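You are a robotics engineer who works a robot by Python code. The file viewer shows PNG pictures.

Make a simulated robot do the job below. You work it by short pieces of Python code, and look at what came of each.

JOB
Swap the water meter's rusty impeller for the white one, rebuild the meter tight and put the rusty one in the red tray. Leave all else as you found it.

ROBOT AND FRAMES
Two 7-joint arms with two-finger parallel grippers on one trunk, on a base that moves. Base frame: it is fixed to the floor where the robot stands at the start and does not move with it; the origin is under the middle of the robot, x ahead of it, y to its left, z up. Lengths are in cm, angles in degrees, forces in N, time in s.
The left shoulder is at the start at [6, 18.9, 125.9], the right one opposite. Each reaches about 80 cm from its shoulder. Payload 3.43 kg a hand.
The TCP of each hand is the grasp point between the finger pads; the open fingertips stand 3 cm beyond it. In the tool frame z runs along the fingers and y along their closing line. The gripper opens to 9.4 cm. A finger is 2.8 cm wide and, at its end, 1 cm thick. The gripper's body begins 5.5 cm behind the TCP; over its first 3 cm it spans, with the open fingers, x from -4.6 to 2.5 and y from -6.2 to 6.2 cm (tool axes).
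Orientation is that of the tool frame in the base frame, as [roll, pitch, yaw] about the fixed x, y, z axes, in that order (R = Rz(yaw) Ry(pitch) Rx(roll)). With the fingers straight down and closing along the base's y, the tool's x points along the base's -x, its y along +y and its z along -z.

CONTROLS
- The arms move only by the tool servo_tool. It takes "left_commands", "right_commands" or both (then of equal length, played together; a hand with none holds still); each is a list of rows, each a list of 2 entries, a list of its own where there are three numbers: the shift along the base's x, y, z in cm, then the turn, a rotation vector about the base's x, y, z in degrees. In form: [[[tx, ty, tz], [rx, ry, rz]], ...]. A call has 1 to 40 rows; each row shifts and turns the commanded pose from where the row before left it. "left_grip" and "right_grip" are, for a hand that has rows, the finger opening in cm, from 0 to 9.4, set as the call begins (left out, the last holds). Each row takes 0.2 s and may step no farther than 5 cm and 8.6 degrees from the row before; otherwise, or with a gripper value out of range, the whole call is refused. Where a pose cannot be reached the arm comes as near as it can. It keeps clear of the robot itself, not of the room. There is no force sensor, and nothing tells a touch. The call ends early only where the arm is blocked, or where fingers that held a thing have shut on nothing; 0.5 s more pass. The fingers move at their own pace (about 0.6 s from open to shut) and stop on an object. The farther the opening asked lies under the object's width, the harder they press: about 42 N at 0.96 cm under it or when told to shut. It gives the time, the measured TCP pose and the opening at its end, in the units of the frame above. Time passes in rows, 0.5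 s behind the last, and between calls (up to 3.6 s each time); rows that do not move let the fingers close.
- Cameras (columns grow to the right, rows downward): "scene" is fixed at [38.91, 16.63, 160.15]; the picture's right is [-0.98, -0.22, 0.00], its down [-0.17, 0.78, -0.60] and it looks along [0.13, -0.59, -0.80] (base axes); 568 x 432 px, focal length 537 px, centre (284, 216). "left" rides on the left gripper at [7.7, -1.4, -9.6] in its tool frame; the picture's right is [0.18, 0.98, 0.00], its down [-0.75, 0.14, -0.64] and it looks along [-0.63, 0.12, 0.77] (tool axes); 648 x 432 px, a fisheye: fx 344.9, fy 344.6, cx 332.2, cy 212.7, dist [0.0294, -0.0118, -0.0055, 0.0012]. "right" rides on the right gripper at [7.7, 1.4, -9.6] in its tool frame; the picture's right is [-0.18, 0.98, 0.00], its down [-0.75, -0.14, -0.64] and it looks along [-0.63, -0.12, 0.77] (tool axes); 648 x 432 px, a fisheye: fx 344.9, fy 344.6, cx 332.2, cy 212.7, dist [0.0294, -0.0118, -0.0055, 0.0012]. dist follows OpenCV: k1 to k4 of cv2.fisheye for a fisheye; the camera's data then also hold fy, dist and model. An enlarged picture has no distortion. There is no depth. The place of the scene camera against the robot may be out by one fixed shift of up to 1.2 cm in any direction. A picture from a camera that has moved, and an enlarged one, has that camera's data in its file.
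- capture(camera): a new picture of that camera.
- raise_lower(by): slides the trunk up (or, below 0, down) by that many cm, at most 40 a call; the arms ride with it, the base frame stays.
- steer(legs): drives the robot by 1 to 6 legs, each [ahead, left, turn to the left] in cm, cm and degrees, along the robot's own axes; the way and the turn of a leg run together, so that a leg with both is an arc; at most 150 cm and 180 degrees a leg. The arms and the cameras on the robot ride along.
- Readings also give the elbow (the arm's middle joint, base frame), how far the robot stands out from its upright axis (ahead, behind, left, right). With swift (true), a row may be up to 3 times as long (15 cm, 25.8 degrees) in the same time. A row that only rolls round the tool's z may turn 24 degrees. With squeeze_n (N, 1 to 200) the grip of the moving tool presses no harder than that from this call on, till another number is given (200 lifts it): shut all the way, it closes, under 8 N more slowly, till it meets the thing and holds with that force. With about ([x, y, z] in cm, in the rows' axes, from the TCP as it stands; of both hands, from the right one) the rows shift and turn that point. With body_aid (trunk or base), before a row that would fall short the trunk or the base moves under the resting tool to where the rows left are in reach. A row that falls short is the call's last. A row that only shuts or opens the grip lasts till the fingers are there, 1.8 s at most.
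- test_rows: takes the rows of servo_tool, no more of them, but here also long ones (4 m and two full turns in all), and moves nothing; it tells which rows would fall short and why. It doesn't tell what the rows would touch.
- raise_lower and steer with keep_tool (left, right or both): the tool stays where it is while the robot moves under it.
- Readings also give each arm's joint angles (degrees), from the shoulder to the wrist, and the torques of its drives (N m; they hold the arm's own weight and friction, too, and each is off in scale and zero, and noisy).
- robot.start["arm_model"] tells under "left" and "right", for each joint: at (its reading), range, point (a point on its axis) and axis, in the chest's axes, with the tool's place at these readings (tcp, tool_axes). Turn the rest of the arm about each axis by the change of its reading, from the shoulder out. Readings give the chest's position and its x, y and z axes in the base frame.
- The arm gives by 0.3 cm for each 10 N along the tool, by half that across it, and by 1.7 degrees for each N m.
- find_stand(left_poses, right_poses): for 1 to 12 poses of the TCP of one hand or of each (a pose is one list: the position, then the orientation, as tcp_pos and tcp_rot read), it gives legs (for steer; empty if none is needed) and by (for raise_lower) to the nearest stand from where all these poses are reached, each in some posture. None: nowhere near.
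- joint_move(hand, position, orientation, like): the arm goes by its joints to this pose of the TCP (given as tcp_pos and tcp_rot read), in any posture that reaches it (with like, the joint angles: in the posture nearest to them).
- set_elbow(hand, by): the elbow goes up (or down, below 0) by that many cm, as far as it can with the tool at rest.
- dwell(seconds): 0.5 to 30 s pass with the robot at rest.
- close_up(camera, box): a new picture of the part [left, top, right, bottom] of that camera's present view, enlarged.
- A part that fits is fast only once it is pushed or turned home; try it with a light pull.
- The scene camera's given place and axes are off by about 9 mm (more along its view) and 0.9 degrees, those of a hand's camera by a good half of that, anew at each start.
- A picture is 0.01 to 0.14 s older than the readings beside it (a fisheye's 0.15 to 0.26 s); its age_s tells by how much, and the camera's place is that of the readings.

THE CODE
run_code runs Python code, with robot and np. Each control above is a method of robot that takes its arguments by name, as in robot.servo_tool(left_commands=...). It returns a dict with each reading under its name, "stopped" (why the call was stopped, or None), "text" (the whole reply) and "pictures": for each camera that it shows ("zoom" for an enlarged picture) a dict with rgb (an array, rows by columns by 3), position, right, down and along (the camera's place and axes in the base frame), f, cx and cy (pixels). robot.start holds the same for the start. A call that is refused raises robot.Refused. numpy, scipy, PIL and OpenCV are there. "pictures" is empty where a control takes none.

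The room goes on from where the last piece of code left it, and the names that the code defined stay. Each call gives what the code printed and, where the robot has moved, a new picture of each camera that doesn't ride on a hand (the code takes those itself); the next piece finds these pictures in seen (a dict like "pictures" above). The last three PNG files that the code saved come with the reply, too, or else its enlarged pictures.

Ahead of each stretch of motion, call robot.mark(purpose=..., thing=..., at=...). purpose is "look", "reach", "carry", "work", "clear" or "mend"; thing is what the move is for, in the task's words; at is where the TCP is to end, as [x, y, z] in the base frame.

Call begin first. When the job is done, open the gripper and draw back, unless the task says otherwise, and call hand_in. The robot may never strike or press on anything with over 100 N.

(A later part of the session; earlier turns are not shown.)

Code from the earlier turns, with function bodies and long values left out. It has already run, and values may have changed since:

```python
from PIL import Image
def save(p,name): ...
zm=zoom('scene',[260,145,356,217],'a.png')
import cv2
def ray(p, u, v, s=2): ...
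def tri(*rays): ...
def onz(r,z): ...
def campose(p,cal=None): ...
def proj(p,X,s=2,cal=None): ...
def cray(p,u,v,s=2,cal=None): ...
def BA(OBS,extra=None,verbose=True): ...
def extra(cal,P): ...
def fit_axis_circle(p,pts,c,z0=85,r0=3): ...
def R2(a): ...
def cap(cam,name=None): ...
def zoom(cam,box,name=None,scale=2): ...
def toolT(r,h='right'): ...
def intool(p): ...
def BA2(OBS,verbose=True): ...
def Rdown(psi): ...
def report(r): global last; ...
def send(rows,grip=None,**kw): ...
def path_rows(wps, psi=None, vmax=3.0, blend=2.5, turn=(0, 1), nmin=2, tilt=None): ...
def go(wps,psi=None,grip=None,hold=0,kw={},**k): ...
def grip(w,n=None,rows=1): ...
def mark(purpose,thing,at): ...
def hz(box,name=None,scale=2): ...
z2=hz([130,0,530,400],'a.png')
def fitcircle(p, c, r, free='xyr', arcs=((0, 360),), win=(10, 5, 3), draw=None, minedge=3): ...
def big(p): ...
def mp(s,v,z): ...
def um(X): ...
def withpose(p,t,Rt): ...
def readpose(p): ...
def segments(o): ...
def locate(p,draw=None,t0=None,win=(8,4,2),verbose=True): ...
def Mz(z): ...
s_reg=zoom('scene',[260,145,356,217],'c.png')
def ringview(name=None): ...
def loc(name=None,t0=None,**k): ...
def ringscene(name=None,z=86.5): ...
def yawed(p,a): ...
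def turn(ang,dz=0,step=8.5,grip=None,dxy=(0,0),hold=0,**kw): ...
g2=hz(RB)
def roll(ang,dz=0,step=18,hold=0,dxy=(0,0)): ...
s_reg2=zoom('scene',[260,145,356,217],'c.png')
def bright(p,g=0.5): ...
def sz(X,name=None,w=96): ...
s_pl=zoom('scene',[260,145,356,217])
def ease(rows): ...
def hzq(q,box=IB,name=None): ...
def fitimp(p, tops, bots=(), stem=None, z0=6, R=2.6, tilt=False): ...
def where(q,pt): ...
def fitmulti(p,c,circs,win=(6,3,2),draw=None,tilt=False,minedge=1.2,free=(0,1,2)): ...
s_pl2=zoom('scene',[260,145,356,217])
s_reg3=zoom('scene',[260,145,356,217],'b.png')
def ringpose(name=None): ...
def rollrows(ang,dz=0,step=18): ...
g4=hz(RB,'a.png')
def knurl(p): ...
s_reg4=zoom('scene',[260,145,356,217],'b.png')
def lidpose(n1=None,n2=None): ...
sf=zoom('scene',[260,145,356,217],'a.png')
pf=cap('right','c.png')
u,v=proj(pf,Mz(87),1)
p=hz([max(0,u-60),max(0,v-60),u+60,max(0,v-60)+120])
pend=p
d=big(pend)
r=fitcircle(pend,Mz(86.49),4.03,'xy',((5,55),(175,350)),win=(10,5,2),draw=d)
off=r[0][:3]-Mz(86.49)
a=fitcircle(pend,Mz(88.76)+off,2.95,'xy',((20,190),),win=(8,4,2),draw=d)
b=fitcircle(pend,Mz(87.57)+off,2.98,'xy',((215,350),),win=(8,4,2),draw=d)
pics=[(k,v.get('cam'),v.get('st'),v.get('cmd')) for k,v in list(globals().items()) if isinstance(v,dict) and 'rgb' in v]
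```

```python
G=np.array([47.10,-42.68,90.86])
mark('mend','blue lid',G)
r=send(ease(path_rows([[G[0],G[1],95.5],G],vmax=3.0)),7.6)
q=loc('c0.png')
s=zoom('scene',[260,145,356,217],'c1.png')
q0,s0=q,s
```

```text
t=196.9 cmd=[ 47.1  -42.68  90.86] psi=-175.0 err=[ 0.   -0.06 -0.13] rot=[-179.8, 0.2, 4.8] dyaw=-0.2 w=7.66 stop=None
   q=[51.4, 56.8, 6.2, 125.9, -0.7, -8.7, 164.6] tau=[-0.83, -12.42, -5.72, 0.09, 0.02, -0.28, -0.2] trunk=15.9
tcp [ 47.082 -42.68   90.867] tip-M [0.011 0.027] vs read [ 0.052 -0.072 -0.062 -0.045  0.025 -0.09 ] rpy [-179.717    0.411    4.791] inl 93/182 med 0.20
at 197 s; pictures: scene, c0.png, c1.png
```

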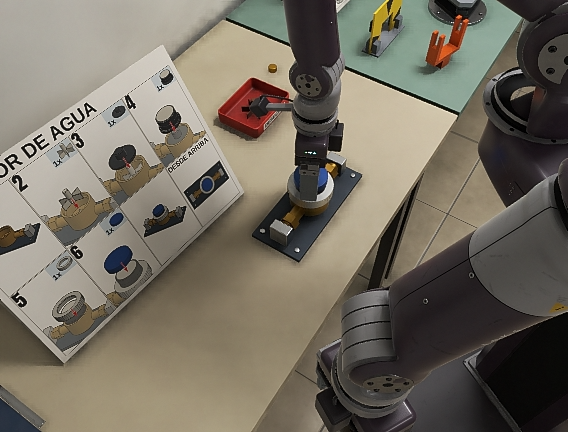

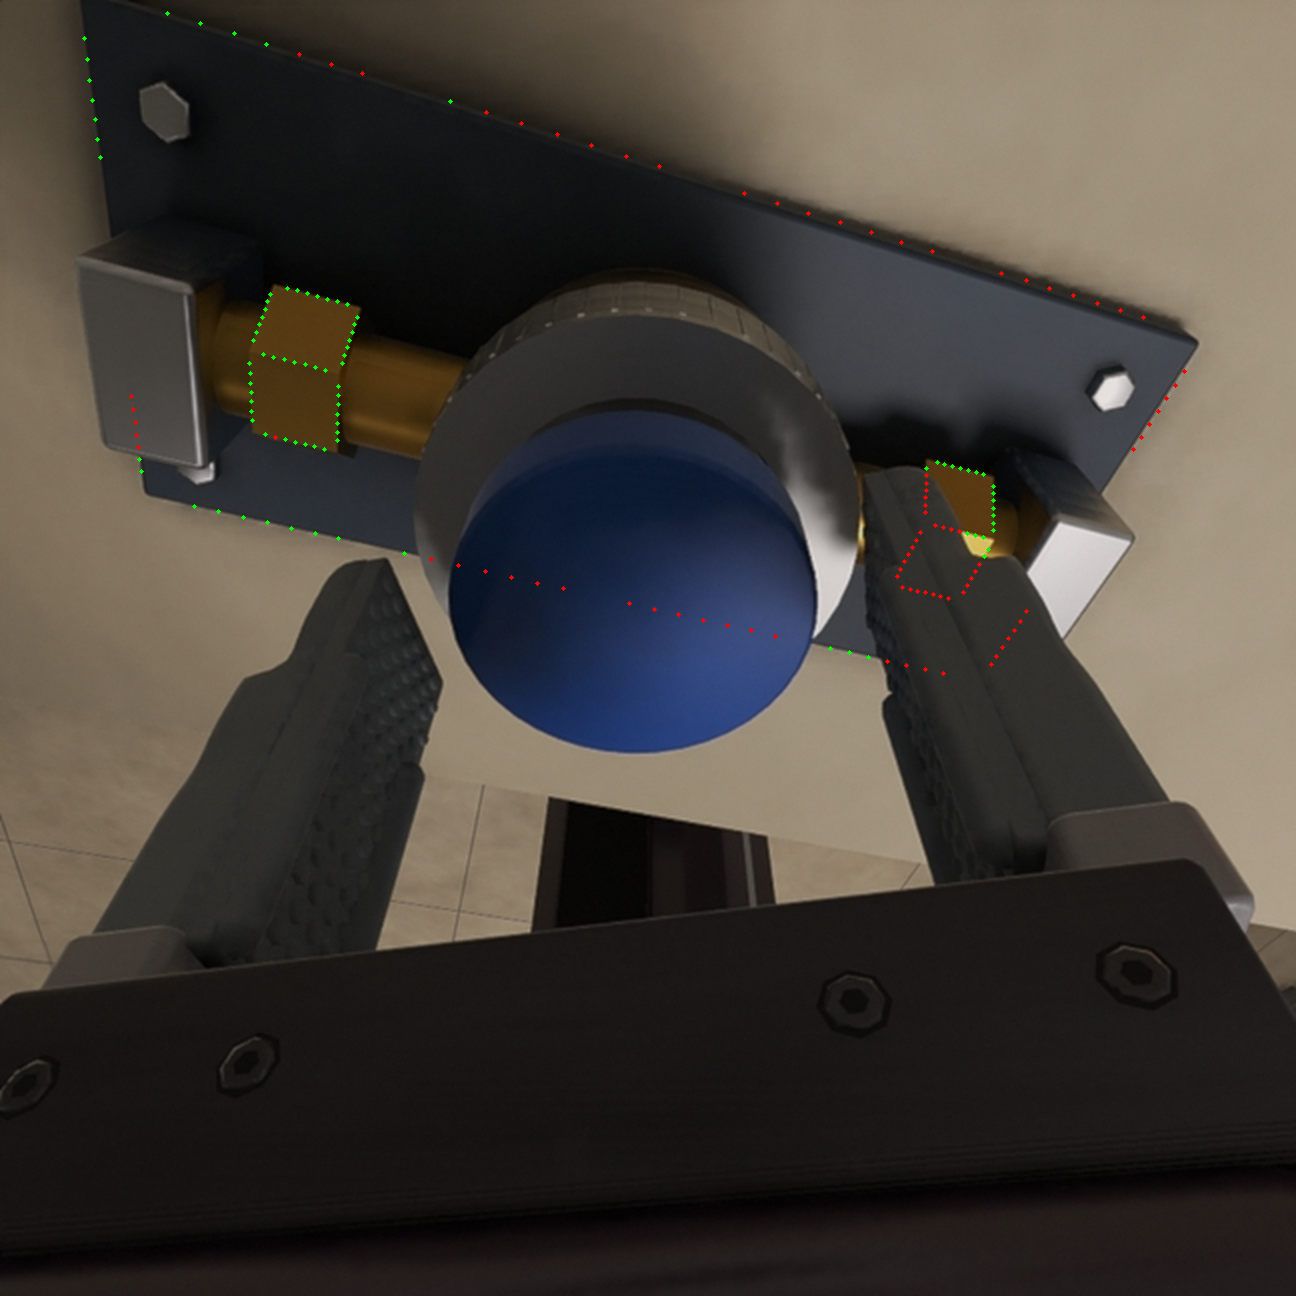

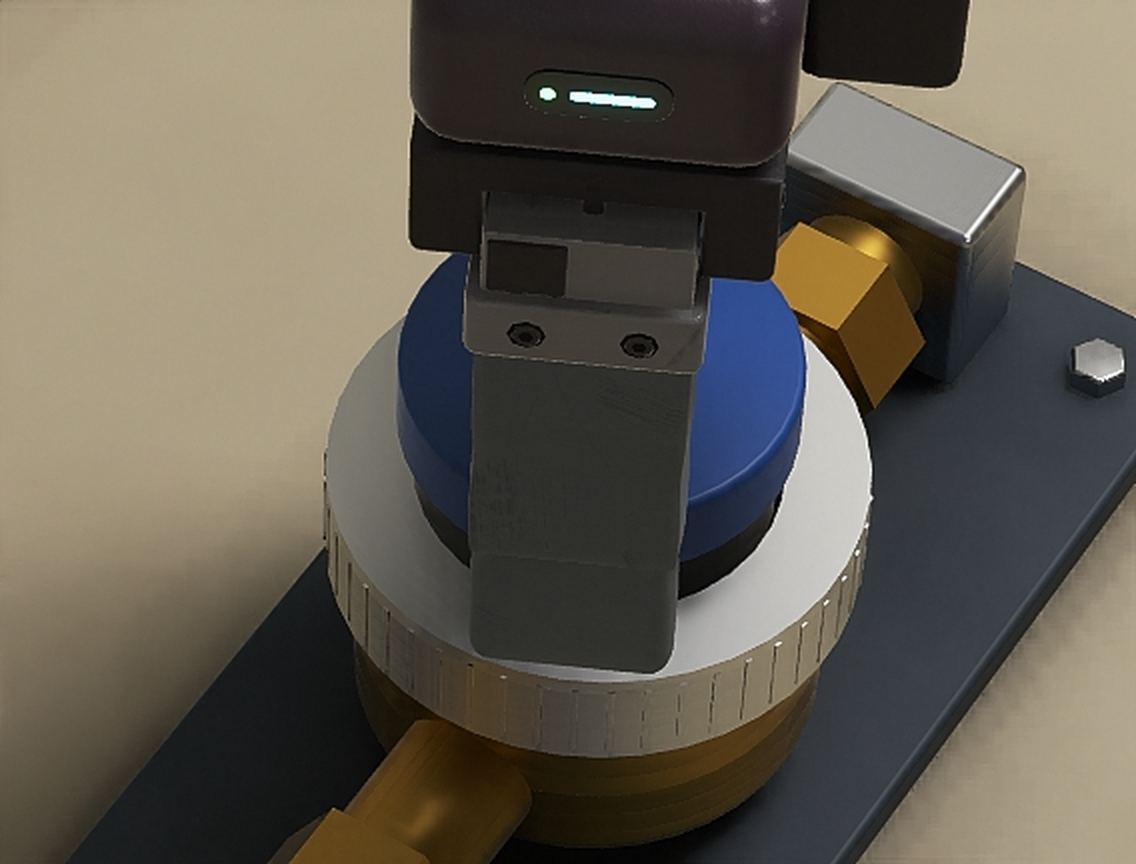

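```python
def scenelid(s):
    a=fitmulti(s,Mz(87.6),[(1.19,2.96,((-45,5),(190,230))),(0,2.98,((25,55),(135,175)))],win=(6,3,2),free=(0,1))
    return a[:2]
SREF=scenelid(zm)
def lidrel(q,s,side=0,name=None):
    d=bright(q,.6); o,_=campose(q)
    sh=lambda arcs:[(a+side,b+side) for a,b in arcs]
    rg=fitmulti(q,Mz(86.49),[(0,4.04,sh(((-75,75),)))],win=(4,2),free=(0,1),draw=d,minedge=.8)
    ld=fitmulti(q,Mz(87.6),[(1.19,2.97,sh(((125,235),))),(0,2.99,sh(((-55,45),)))],win=(4,2),free=(0,1),draw=d,minedge=.8)
    h=(ld-rg)[:2]; sc=scenelid(s)-SREF
    c=Mz(88.2); vh=(c-o)[:2]/(o[2]-c[2]); os_,_=campose(s); vs=(c-os_)[:2]/(os_[2]-c[2])
    A=np.array([[1,0,vh[0]],[0,1,vh[1]],[1,0,vs[0]],[0,1,vs[1]]]); b=np.r_[h+vh*.03,sc]
    x=np.linalg.lstsq(A,b,rcond=None)[0]; print('LID vs start',x,'res',A@x-b)
    if name: Image.fromarray(d).save(name)
    return x
lidrel(q0,s0,0,'d0.png')
try:
    qq=z2 if 'tcp' in z2 else locate(z2)
    lidrel(qq,zm,175,'d1.png')
except Exception as e: print(e)
```

```text
fit [47.035, -42.67, 87.6, 0.0, 0.0] inl 72/80 med 0.20
  fit [47.027, -42.702, 86.49, 0.0, 0.0] inl 55/75 med 0.23
  fit [47.036, -42.682, 87.6, 0.0, 0.0] inl 105/105 med 0.10
  fit [47.094, -42.752, 87.6, 0.0, 0.0] inl 65/80 med 0.10
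LID vs start [0.053 0.008 0.104] res [-0.006 -0.005  0.006  0.005]
tcp [ 46.92  -42.65   94.147] tip-M [-0.131  0.051] vs read [-0.01  -0.044 -0.089  0.006 -0.013 -0.042] rpy [ 179.875   -0.07  -179.858] inl 156/224 med 0.13
  fit [47.065, -42.702, 86.49, 0.0, 0.0] inl 69/75 med 0.14
  fit [46.986, -42.687, 87.6, 0.0, 0.0] inl 72/105 med 0.19
  fit [47.035, -42.67, 87.6, 0.0, 0.0] inl 72/80 med 0.20
LID vs start [-0.023 -0.006 -0.026] res [ 0.026 -0.015 -0.026  0.015]
at 197 s; pictures: d0.png, d1.png
```

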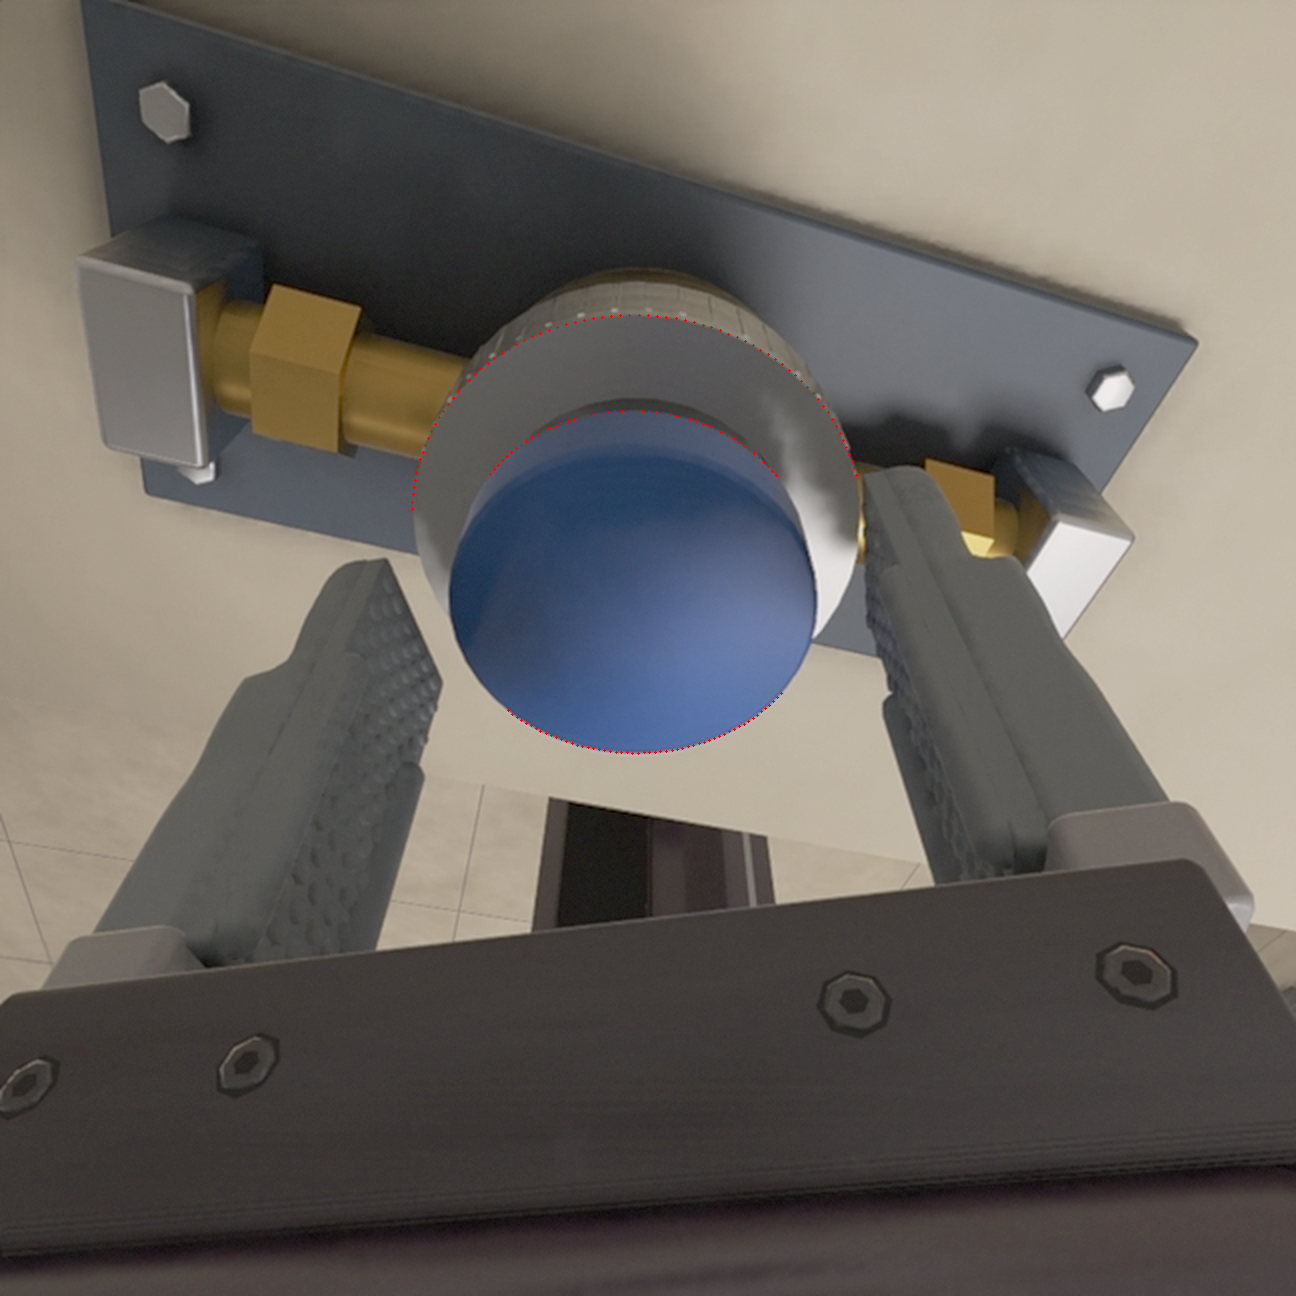

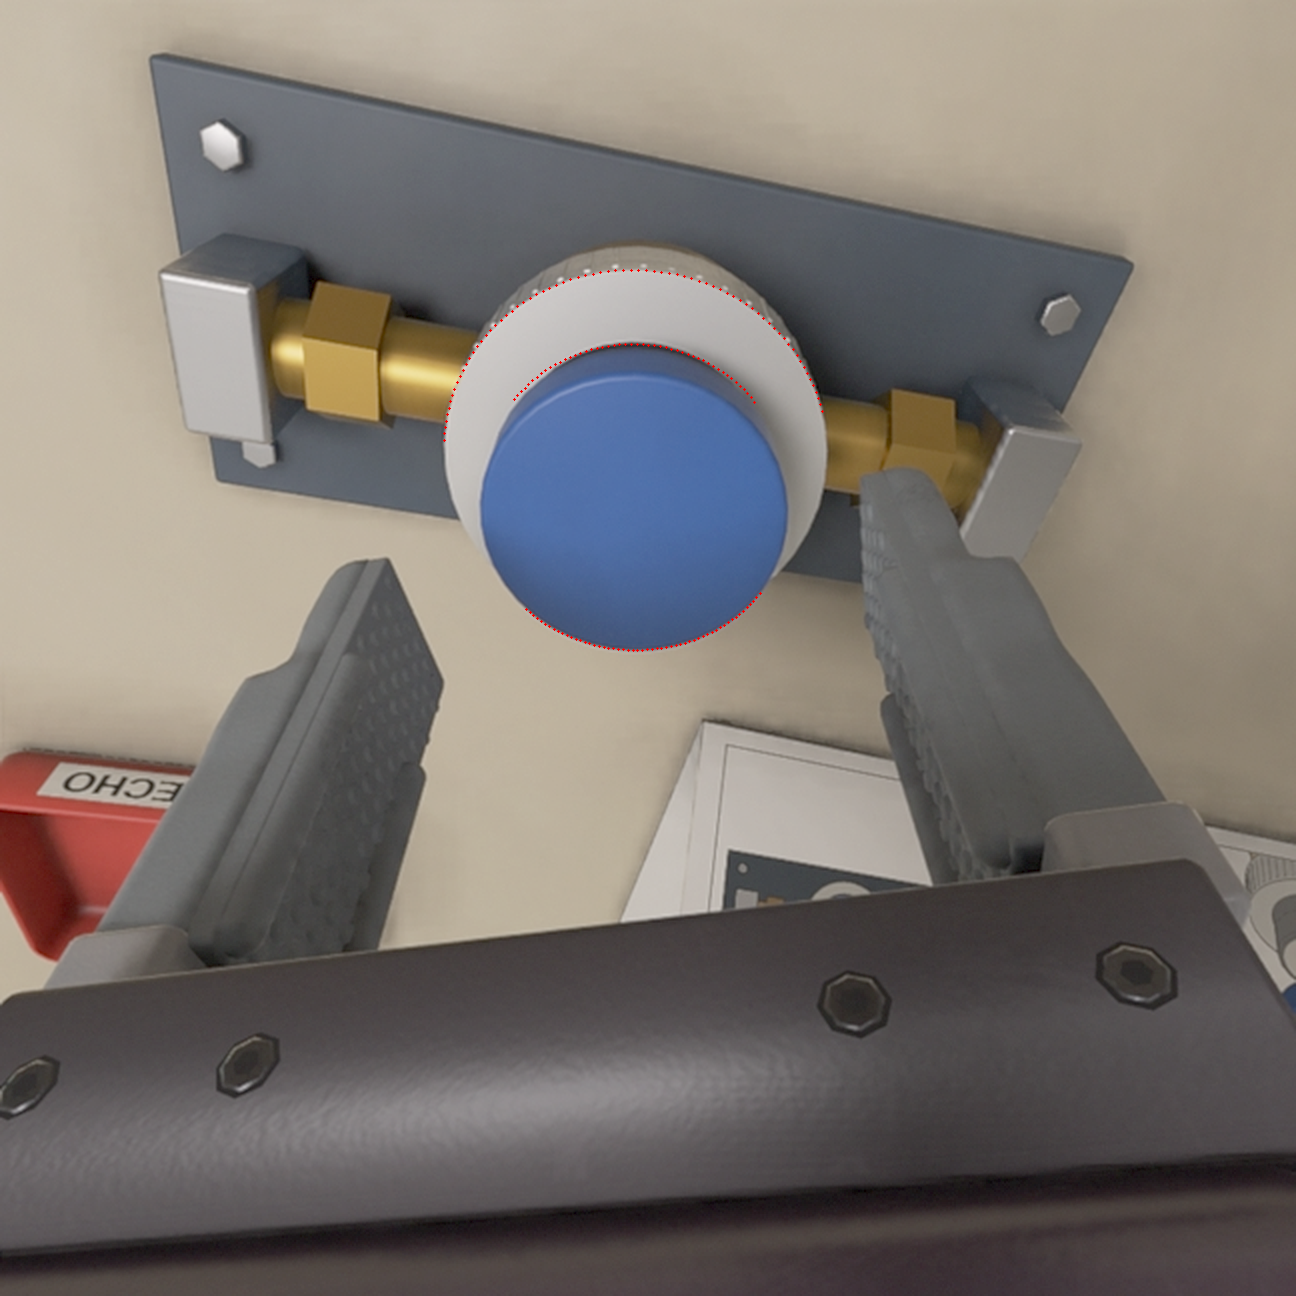

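```python
mark('work','blue lid',G-[0,0,.12])
grip(0,40)
q1=loc(); s1=zoom('scene',[260,145,356,217]); lidrel(q1,s1)
Z=np.zeros(3)
r=send([(np.array([-.02,0,-.4]),Z),(np.array([-.01,0,-.4]),Z),(np.array([0,0,-.22]),Z),(np.array([0,0,-.03]),Z)])
q2=loc(); s2=zoom('scene',[260,145,356,217],'e1.png'); lidrel(q2,s2,0,'e0.png')
```

```text
t=198.0 cmd=[ 47.1  -42.68  90.86] psi=-175.0 err=[-0.04 -0.04 -0.12] rot=[-179.8, 0.0, 5.0] dyaw=0.0 w=5.82 stop=None
   q=[51.4, 56.7, 6.4, 126.1, -1.2, -9.2, 165.1] tau=[-1.42, -12.38, -5.87, -0.03, -0.12, -0.31, -0.03] trunk=15.9
tcp [ 47.022 -42.692  90.889] tip-M [-0.031  0.012] vs read [-0.05  -0.073 -0.045 -0.021  0.012 -0.043] rpy [-179.828    0.09     4.861] inl 115/182 med 0.20
  fit [47.023, -42.698, 86.49, 0.0, 0.0] inl 61/75 med 0.21
  fit [46.975, -42.678, 87.6, 0.0, 0.0] inl 100/105 med 0.08
  fit [47.055, -42.726, 87.6, 0.0, 0.0] inl 69/80 med 0.13
LID vs start [0.002 0.019 0.097] res [ 0.007  0.005 -0.007 -0.005]
t=199.0 cmd=[ 47.07 -42.68  89.81] psi=-175.0 err=[-0.02 -0.03  0.9 ] rot=[-179.9, -0.2, 4.9] dyaw=-0.1 w=5.82 stop=None
   q=[51.6, 57.0, 6.5, 125.6, -1.7, -9.3, 165.4] tau=[-0.3, -1.94, 0.3, -0.52, -0.05, -0.17, -0.11] trunk=15.9
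tcp [ 47.02  -42.638  90.86 ] tip-M [-0.015  0.066] vs read [-0.022  0.028  0.023 -0.038  0.025 -0.084] rpy [-179.851   -0.255    4.826] inl 131/224 med 0.22
  fit [47.018, -42.703, 86.49, 0.0, 0.0] inl 62/75 med 0.19
  fit [47.0, -42.628, 87.6, 0.0, 0.0] inl 99/105 med 0.12
  fit [47.063, -42.694, 87.6, 0.0, 0.0] inl 65/80 med 0.11
LID vs start [0.022 0.063 0.101] res [-0.006 -0.005  0.006  0.005]
at 199 s; pictures: scene, e1.png, e0.png
```

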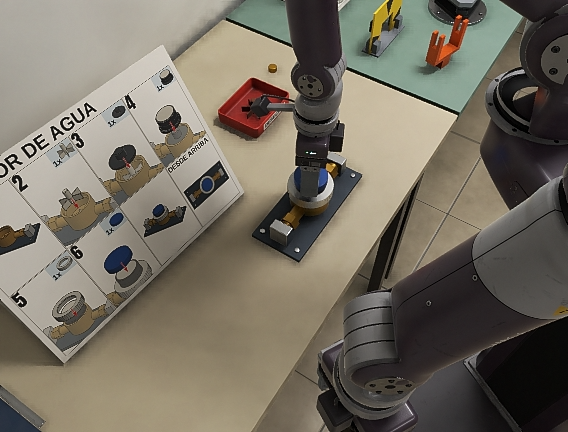

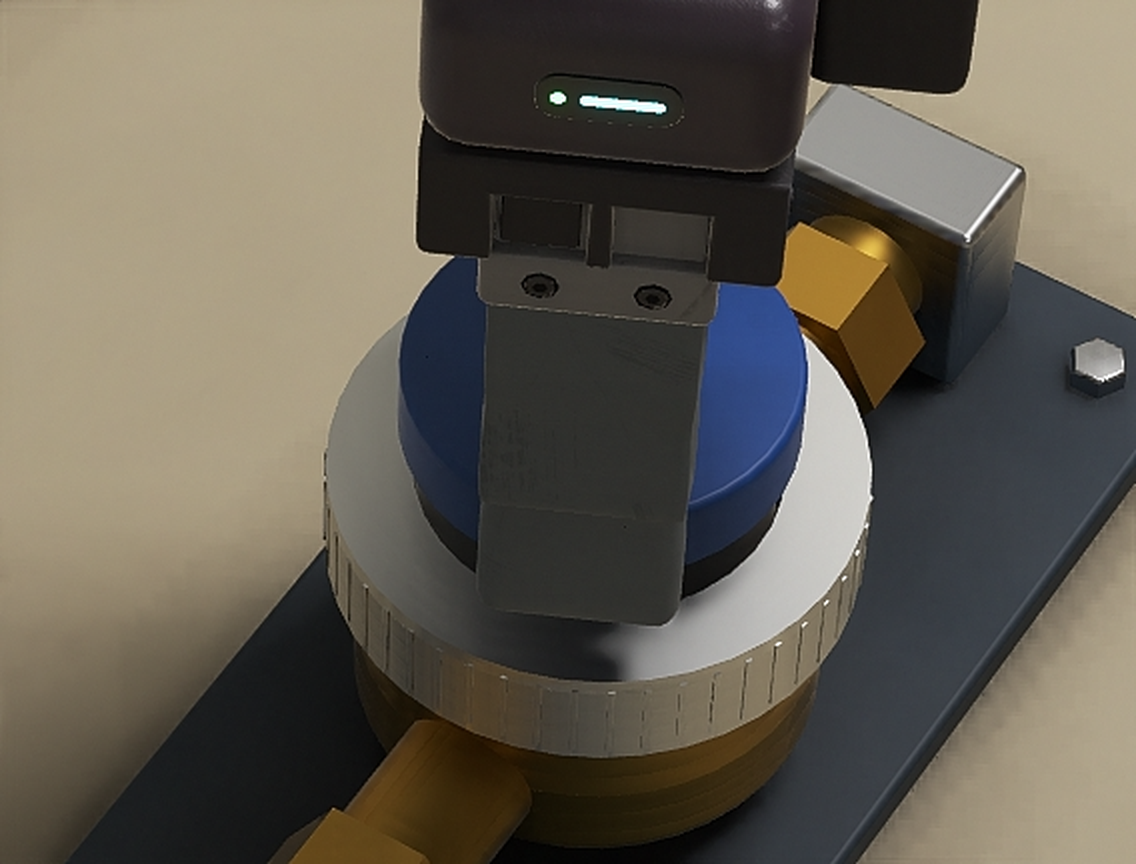

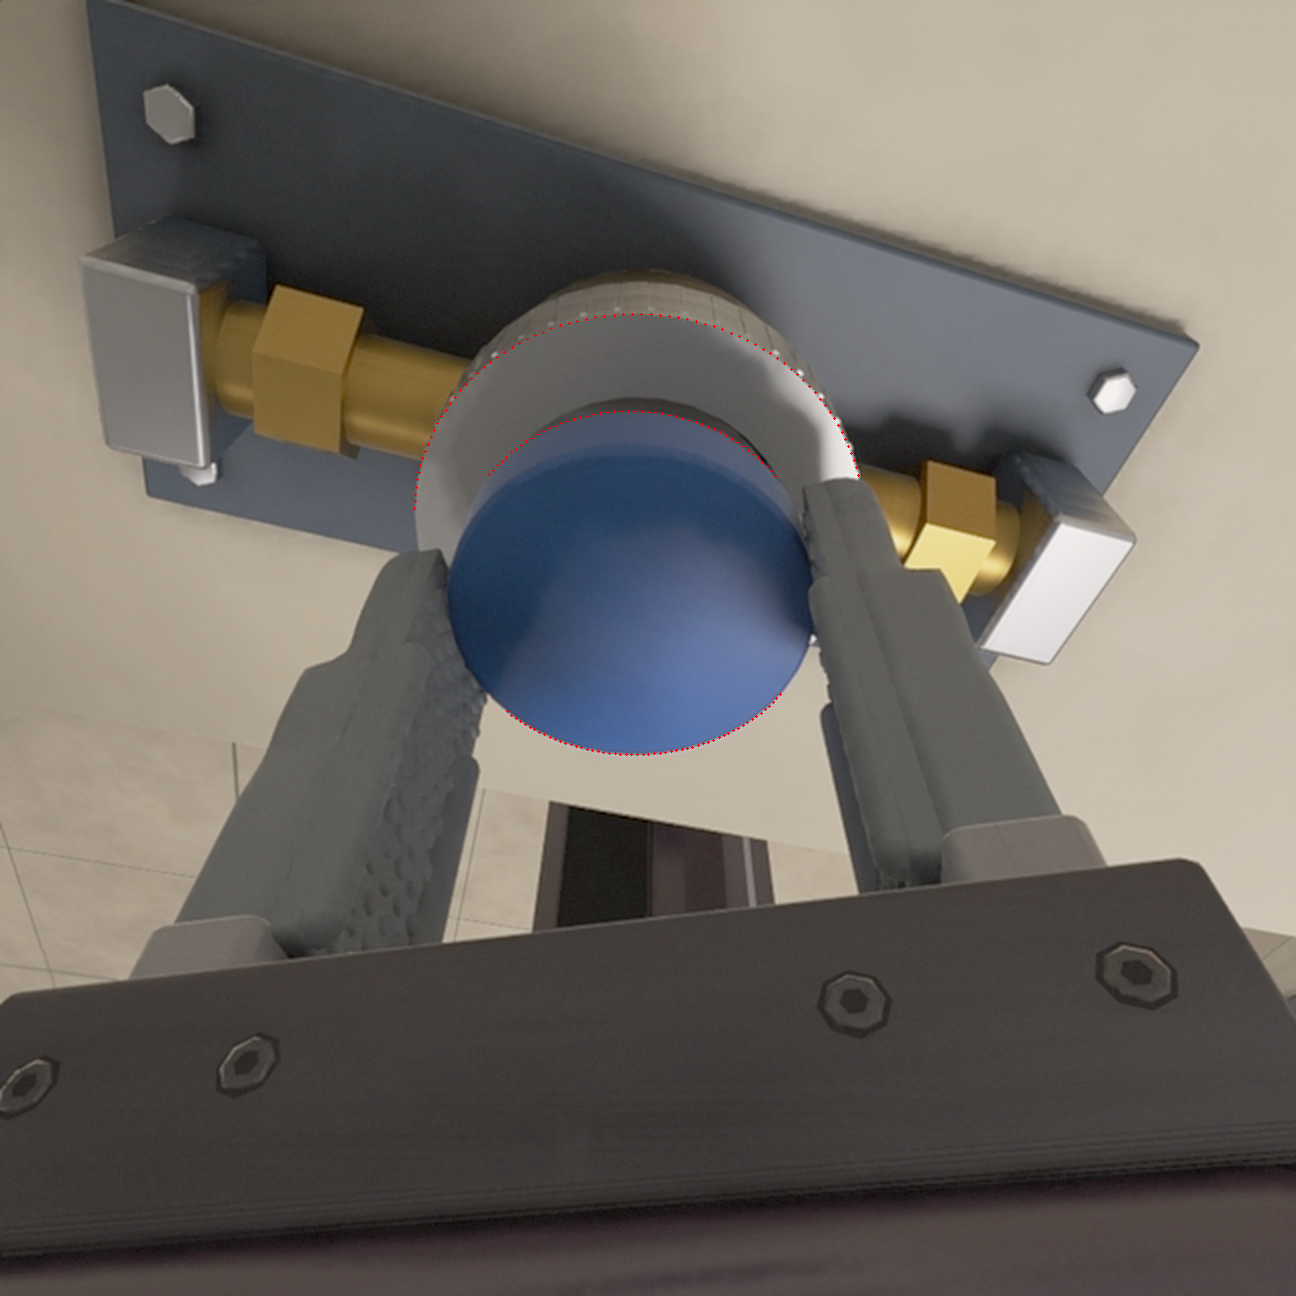

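```python
def pair(a,b,name,g=.7):
    A=bright(a,g);B=bright(b,g); h=max(A.shape[0],B.shape[0]); W=np.zeros((h,A.shape[1]+B.shape[1],3),np.uint8); W[:A.shape[0],:A.shape[1]]=A; W[:B.shape[0],A.shape[1]:]=B; Image.fromarray(W).save(name)
for k in ['s_reg','s_reg2','s_reg3','s_reg4','s_pl','s_pl2','z3','g4','g2','g3']:
    v=globals()[k]; print(k,v['rgb'].shape,v['f'],v['cx'],v['cy'],'tcp' in v)
pair(s_reg,s_reg4,'f0.png'); pair(s_reg2,s_reg3,'f1.png'); pair(g2,g4,'f2.png')
```

```text
s_reg (432, 568, 3) 3177.5 142.0 423.1 False
s_reg2 (432, 568, 3) 3177.5 142.0 423.1 False
s_reg3 (432, 568, 3) 3177.5 142.0 423.1 False
s_reg4 (432, 568, 3) 3177.5 142.0 423.1 False
s_pl (432, 568, 3) 3177.5 142.0 423.1 False
s_pl2 (432, 568, 3) 3177.5 142.0 423.1 False
z3 (648, 648, 3) 427.7 328.5 350.3 True
g4 (648, 648, 3) 903.1 330.7 514.3 False
g2 (648, 648, 3) 903.1 330.7 514.3 False
g3 (648, 648, 3) 903.1 330.7 514.3 False
at 199 s; pictures: none, as the robot has not moved
```

```python
import os
print(os.getcwd(),[ (f,os.path.getsize(f)) for f in ['f0.png','f1.png','f2.png']])
def pair(a,b,name,g=.7,crop=(150,90,450,400)):
    x0,y0,x1,y1=[2*c for c in crop]
    Image.fromarray(np.hstack([bright(a,g)[y0:y1,x0:x1],bright(b,g)[y0:y1,x0:x1]])).save(name)
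pair(s_reg,s_reg4,'g0.png'); pair(s_reg2,s_reg3,'g1.png'); pair(s_pl,s_pl2,'g2.png')
```

```text
/workdir/runs/start0 [('f0.png', 1461919), ('f1.png', 1479555), ('f2.png', 2290835)]
at 199 s; pictures: g0.png, g1.png, g2.png
```

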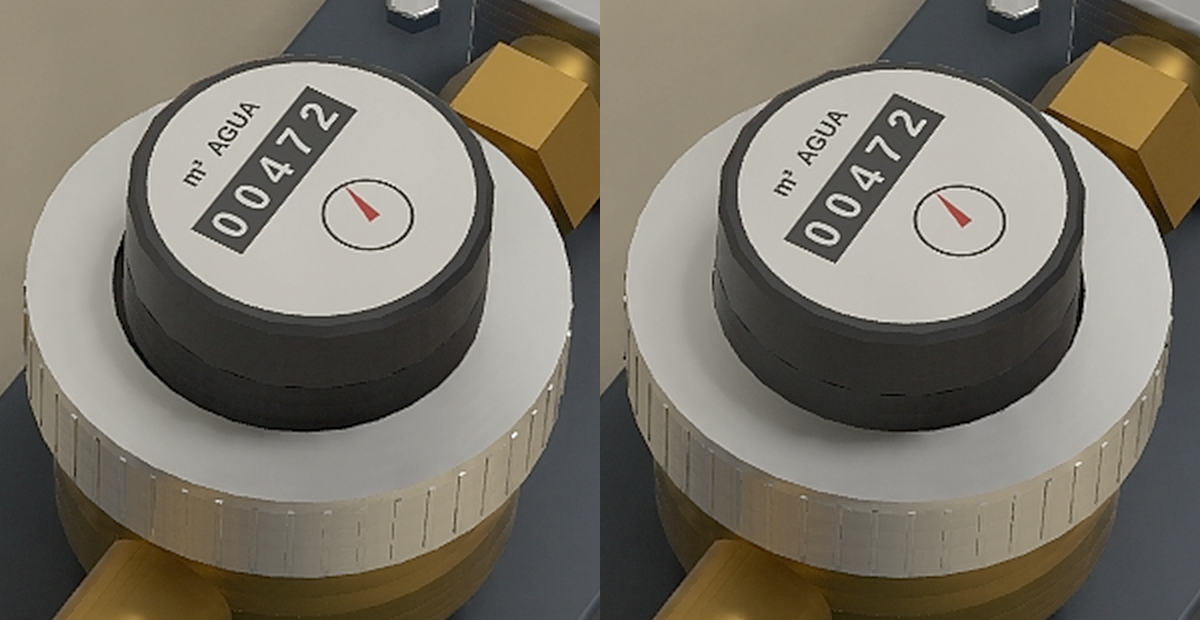

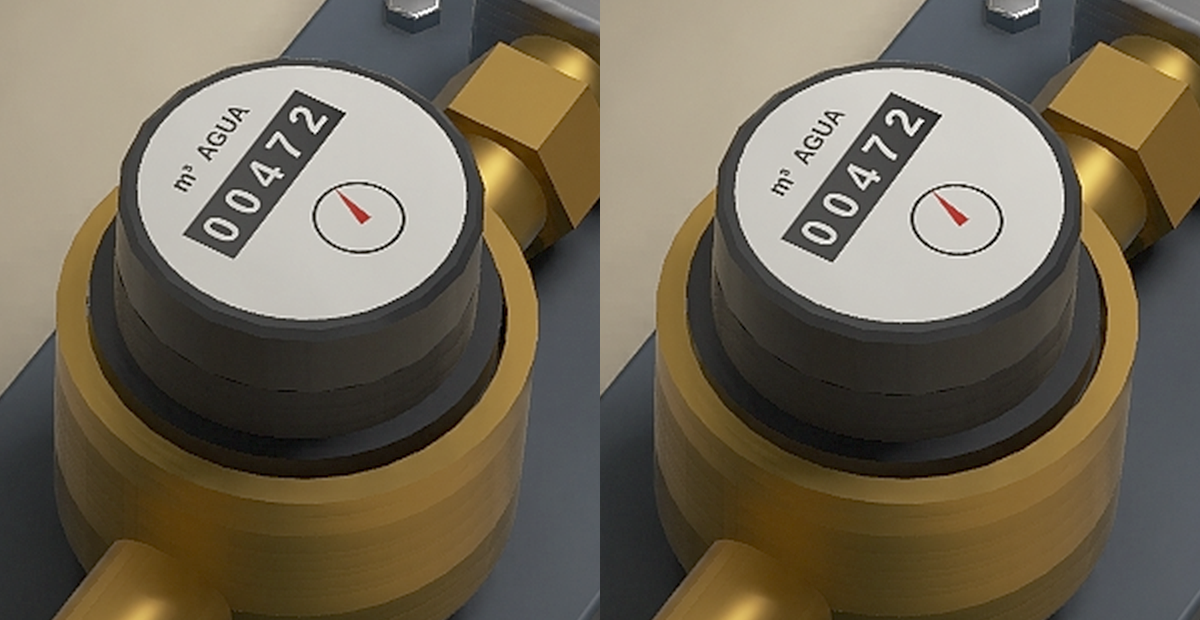

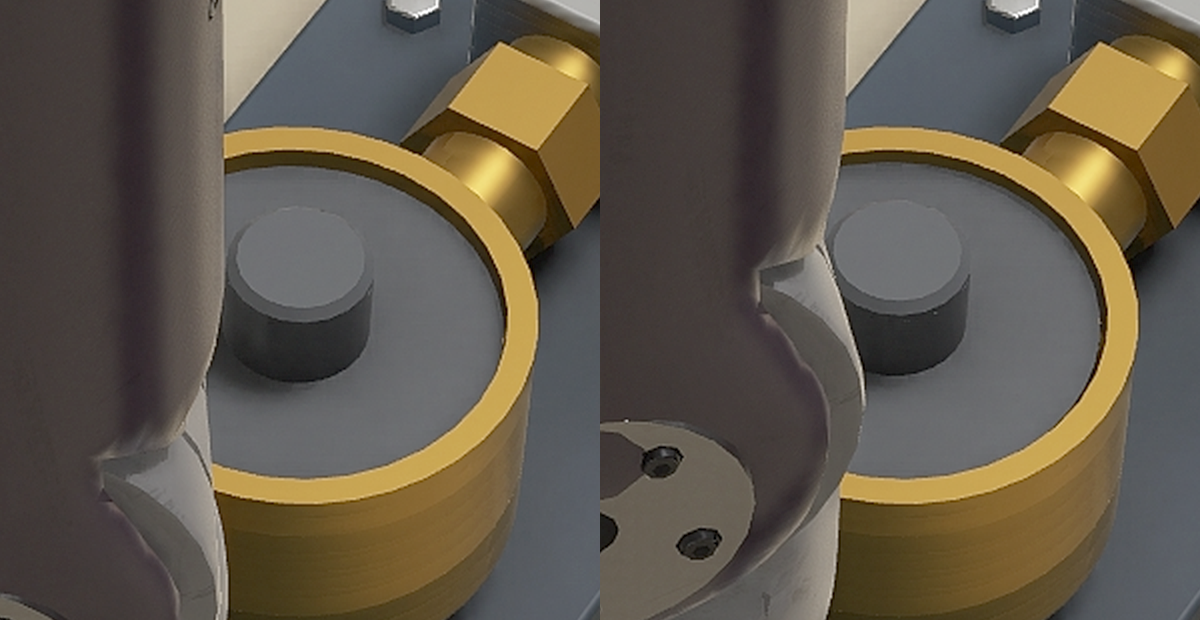

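```python
def dialscene(s): 
    return fitcircle(s,Mz(88.6),2.4,'xyr',((0,360),),win=(8,4,2))
for k in ['s_reg','s_reg2','s_reg3','s_reg4']: print(k,dialscene(globals()[k]))
ims=[]
for k in ['z3','g2','g3','g4','g_reg']:
    p=globals()[k]; q=p if 'tcp' in p else locate(p)
    d=bright(q,.7); f=fitcircle(q,Mz(88.6),2.39,'xyr',((0,360),),win=(10,5,2),draw=d); o,_=campose(q); print(k,f,o)
    for sk in ['s_reg','s_reg2','s_reg3','s_reg4']:
        s=globals()[sk]; c=dialscene(s)[0][:3]; o2,_=campose(s); u=lambda v:v/np.linalg.norm(v)
        print('    ',sk,tri((o,u(f[0][:3]-o)),(o2,u(c-o2))))
    ims.append(cv2.resize(d,(648,648)))
Image.fromarray(np.vstack([np.hstack(ims[:2]),np.hstack(ims[2:4])])).save('h0.png')
```

```text
s_reg (array([ 46.966, -42.828,  88.6  ,   2.388]), 'inl 180/180 med 0.02')
s_reg2 (array([ 47.087, -42.731,  88.6  ,   2.388]), 'inl 180/180 med 0.00')
s_reg3 (array([ 47.114, -42.673,  88.6  ,   2.388]), 'inl 180/180 med 0.02')
s_reg4 (array([ 47.07 , -42.666,  88.6  ,   2.388]), 'inl 180/180 med 0.02')
z3 (array([ 46.991, -42.856,  88.6  ,   2.385]), 'inl 180/180 med 0.01') [ 54.959 -43.268 101.104]
     s_reg (array([ 46.97 , -42.855,  88.568]), [0.0, 0.0])
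     s_reg2 (array([ 47.045, -42.814,  88.58 ]), [0.07, 0.07])
     s_reg3 (array([ 47.057, -42.798,  88.559]), [0.1, 0.1])
     s_reg4 (array([ 47.024, -42.804,  88.528]), [0.08, 0.08])
tcp [ 47.067 -42.685  87.871] tip-M [0.002 0.011] vs read [-0.054  0.026 -0.041 -0.021  0.008 -0.074] rpy [-179.73     0.203   48.759] inl 55/224 med 0.13
g2 (array([ 47.067, -42.761,  88.6  ,   2.376]), 'inl 137/180 med 0.19') [ 53.551 -38.125  97.222]
     s_reg (array([ 46.982, -42.844,  88.523]), [0.04, 0.04])
     s_reg2 (array([ 47.084, -42.74 ,  88.61 ]), [0.01, 0.01])
     s_reg3 (array([ 47.105, -42.71 ,  88.615]), [0.04, 0.04])
     s_reg4 (array([ 47.067, -42.739,  88.566]), [0.04, 0.04])
tcp [ 47.076 -42.727  88.054] tip-M [ 0.026 -0.028] vs read [-0.081 -0.065  0.051 -0.011  0.009 -0.046] rpy [-179.973    0.093  -47.71 ] inl 37/182 med 0.37
g3 (array([ 47.042, -42.792,  88.6  ,   2.381]), 'inl 149/180 med 0.19') [ 50.894 -49.643  97.428]
     s_reg (array([ 47.003, -42.805,  88.606]), [0.04, 0.04])
     s_reg2 (array([ 47.062, -42.766,  88.575]), [0.03, 0.03])
     s_reg3 (array([ 47.072, -42.74 ,  88.547]), [0.05, 0.05])
     s_reg4 (array([ 47.047, -42.734,  88.535]), [0.03, 0.03])
tcp [ 47.04  -42.659  88.044] tip-M [-0.004  0.021] vs read [-0.009  0.033 -0.145  0.013 -0.006 -0.034] rpy [-179.873    0.264  129.836] inl 32/182 med 0.10
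g4 (array([ 47.061, -42.606,  88.6  ,   2.358]), 'inl 150/180 med 0.03') [ 43.516 -35.554  97.392]
     s_reg (array([ 46.907, -42.356,  89.044]), [0.08, 0.08])
     s_reg2 (array([ 47.084, -42.684,  88.58 ]), [0.05, 0.05])
     s_reg3 (array([ 47.127, -42.755,  88.457]), [0.03, 0.03])
     s_reg4 (array([ 47.067, -42.633,  88.603]), [0.02, 0.02])
g_reg (array([ 47.098, -42.613,  88.6  ,   2.448]), 'inl 97/180 med 0.42') [ 39.423 -40.798  99.356]
     s_reg (array([ 46.922, -42.58 ,  88.876]), [0.02, 0.02])
     s_reg2 (array([ 47.055, -42.616,  88.703]), [0.03, 0.03])
     s_reg3 (array([ 47.095, -42.622,  88.635]), [0.02, 0.02])
     s_reg4 (array([ 47.058, -42.606,  88.665]), [0.01, 0.01])
at 199 s; pictures: h0.png
```

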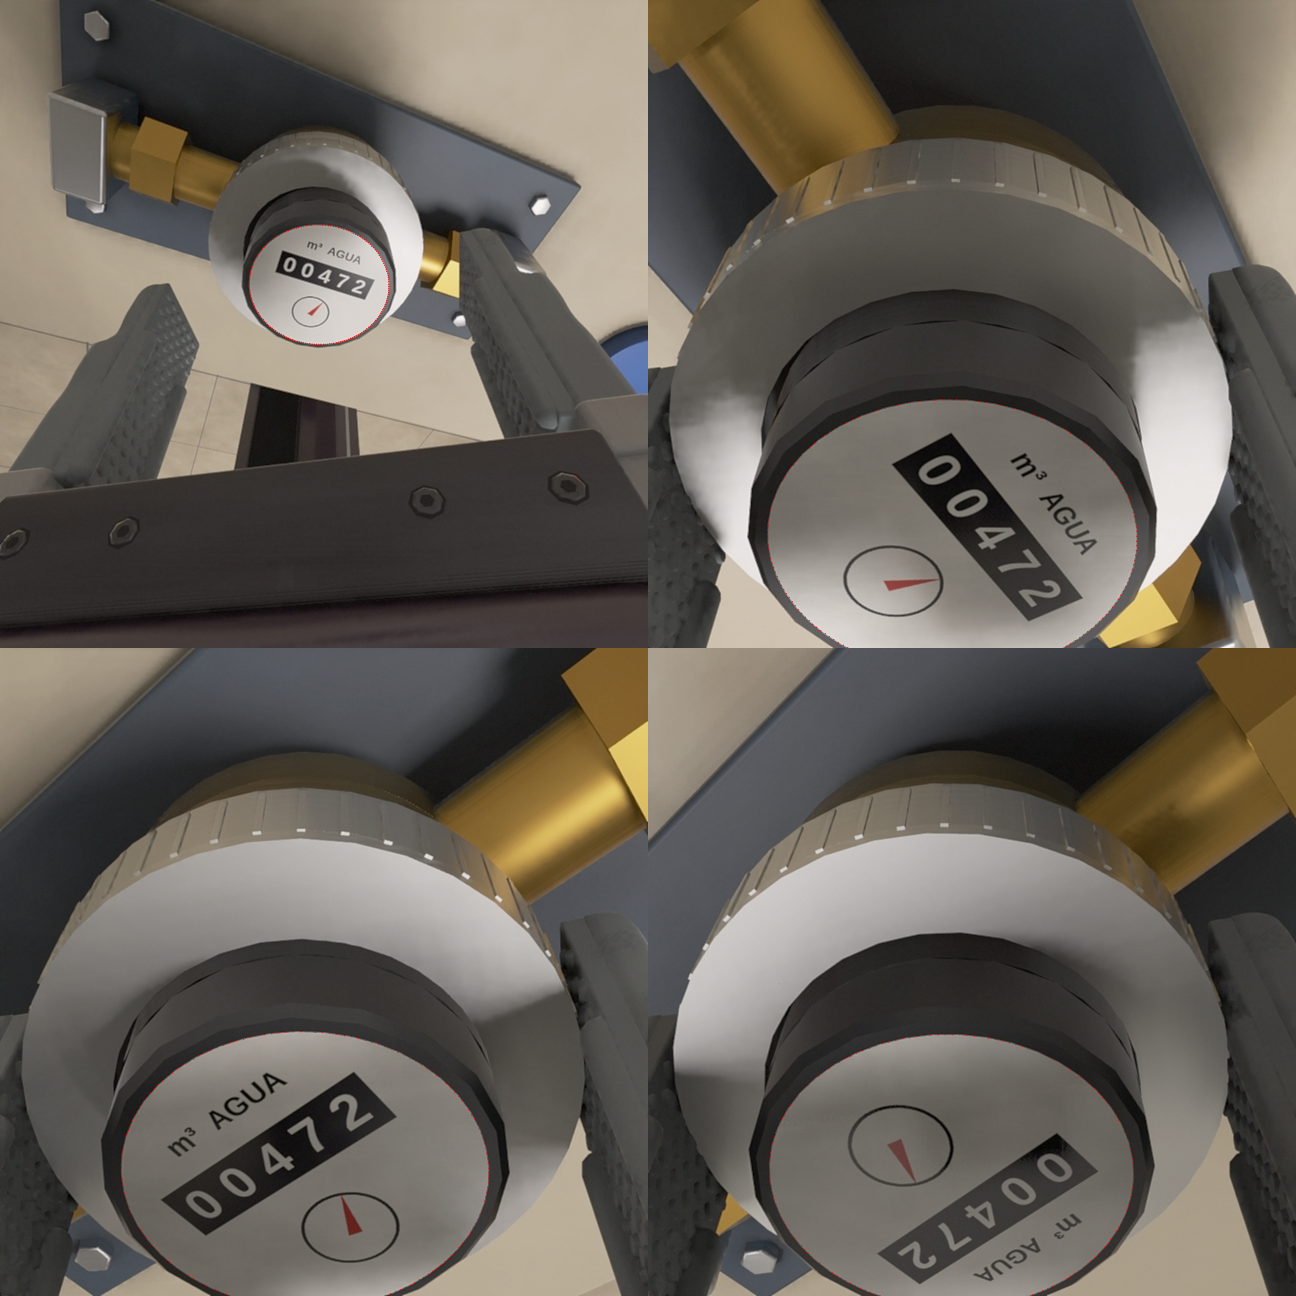

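```python
mark('work','blue lid',G)
r=send([(np.array([0,0,.5]),Z),(np.array([0,0,.5]),Z),(np.array([0,0,.22]),Z),(np.array([0,0,.03]),Z)])
q3=loc(); s3=zoom('scene',[260,145,356,217],'e1.png'); lidrel(q3,s3,0)
```

```text
t=199.9 cmd=[ 47.07 -42.68  91.06] psi=-175.0 err=[-0.13 -0.13 -0.23] rot=[-179.8, -0.1, 4.8] dyaw=-0.2 w=5.82 stop=None
   q=[51.6, 56.3, 6.8, 126.2, -1.6, -9.5, 165.3] tau=[-1.06, -13.95, -5.97, 0.22, -0.13, -0.19, -0.14] trunk=15.9
tcp [ 47.032 -42.688  90.888] tip-M [-0.022  0.018] vs read [ 0.002  0.008 -0.02   0.007  0.008  0.027] rpy [-179.785    0.101    4.851] inl 116/182 med 0.21
  fit [47.025, -42.699, 86.49, 0.0, 0.0] inl 61/75 med 0.16
  fit [46.976, -42.676, 87.6, 0.0, 0.0] inl 100/105 med 0.36
  fit [47.043, -42.796, 87.6, 0.0, 0.0] inl 62/80 med 0.14
LID vs start [ 0.007 -0.     0.14 ] res [-0.014 -0.012  0.014  0.012]
at 200 s; pictures: scene, e1.png
```

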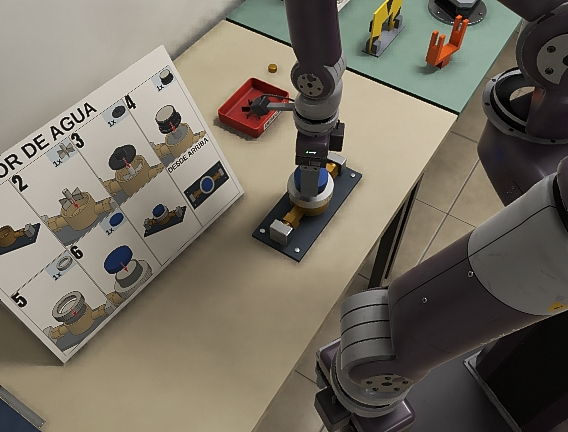

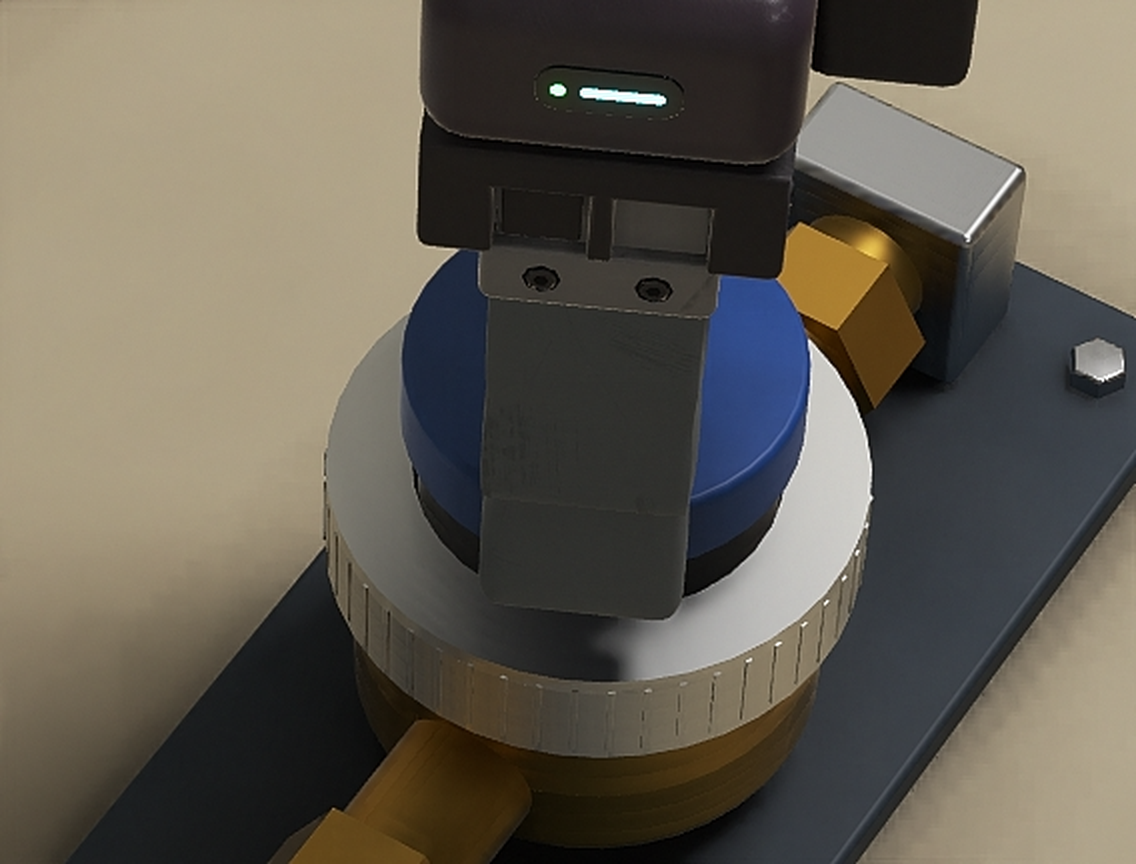

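```python
q4=loc(); s4=zoom('scene',[260,145,356,217]); lidrel(q4,s4,0,'e0.png')
r=robot.capture(camera='scene'); print(r['text'])
```

```text
tcp [ 47.033 -42.688  90.887] tip-M [-0.021  0.018] vs read [ 0.003  0.008 -0.02   0.007  0.006  0.028] rpy [-179.785    0.099    4.852] inl 115/182 med 0.21
  fit [47.025, -42.699, 86.49, 0.0, 0.0] inl 60/75 med 0.16
  fit [46.976, -42.676, 87.6, 0.0, 0.0] inl 100/105 med 0.36
  fit [47.043, -42.797, 87.6, 0.0, 0.0] inl 61/80 med 0.11
LID vs start [ 0.007 -0.001  0.14 ] res [-0.015 -0.012  0.015  0.012]
taken
at 200 s; pictures: e0.png
```

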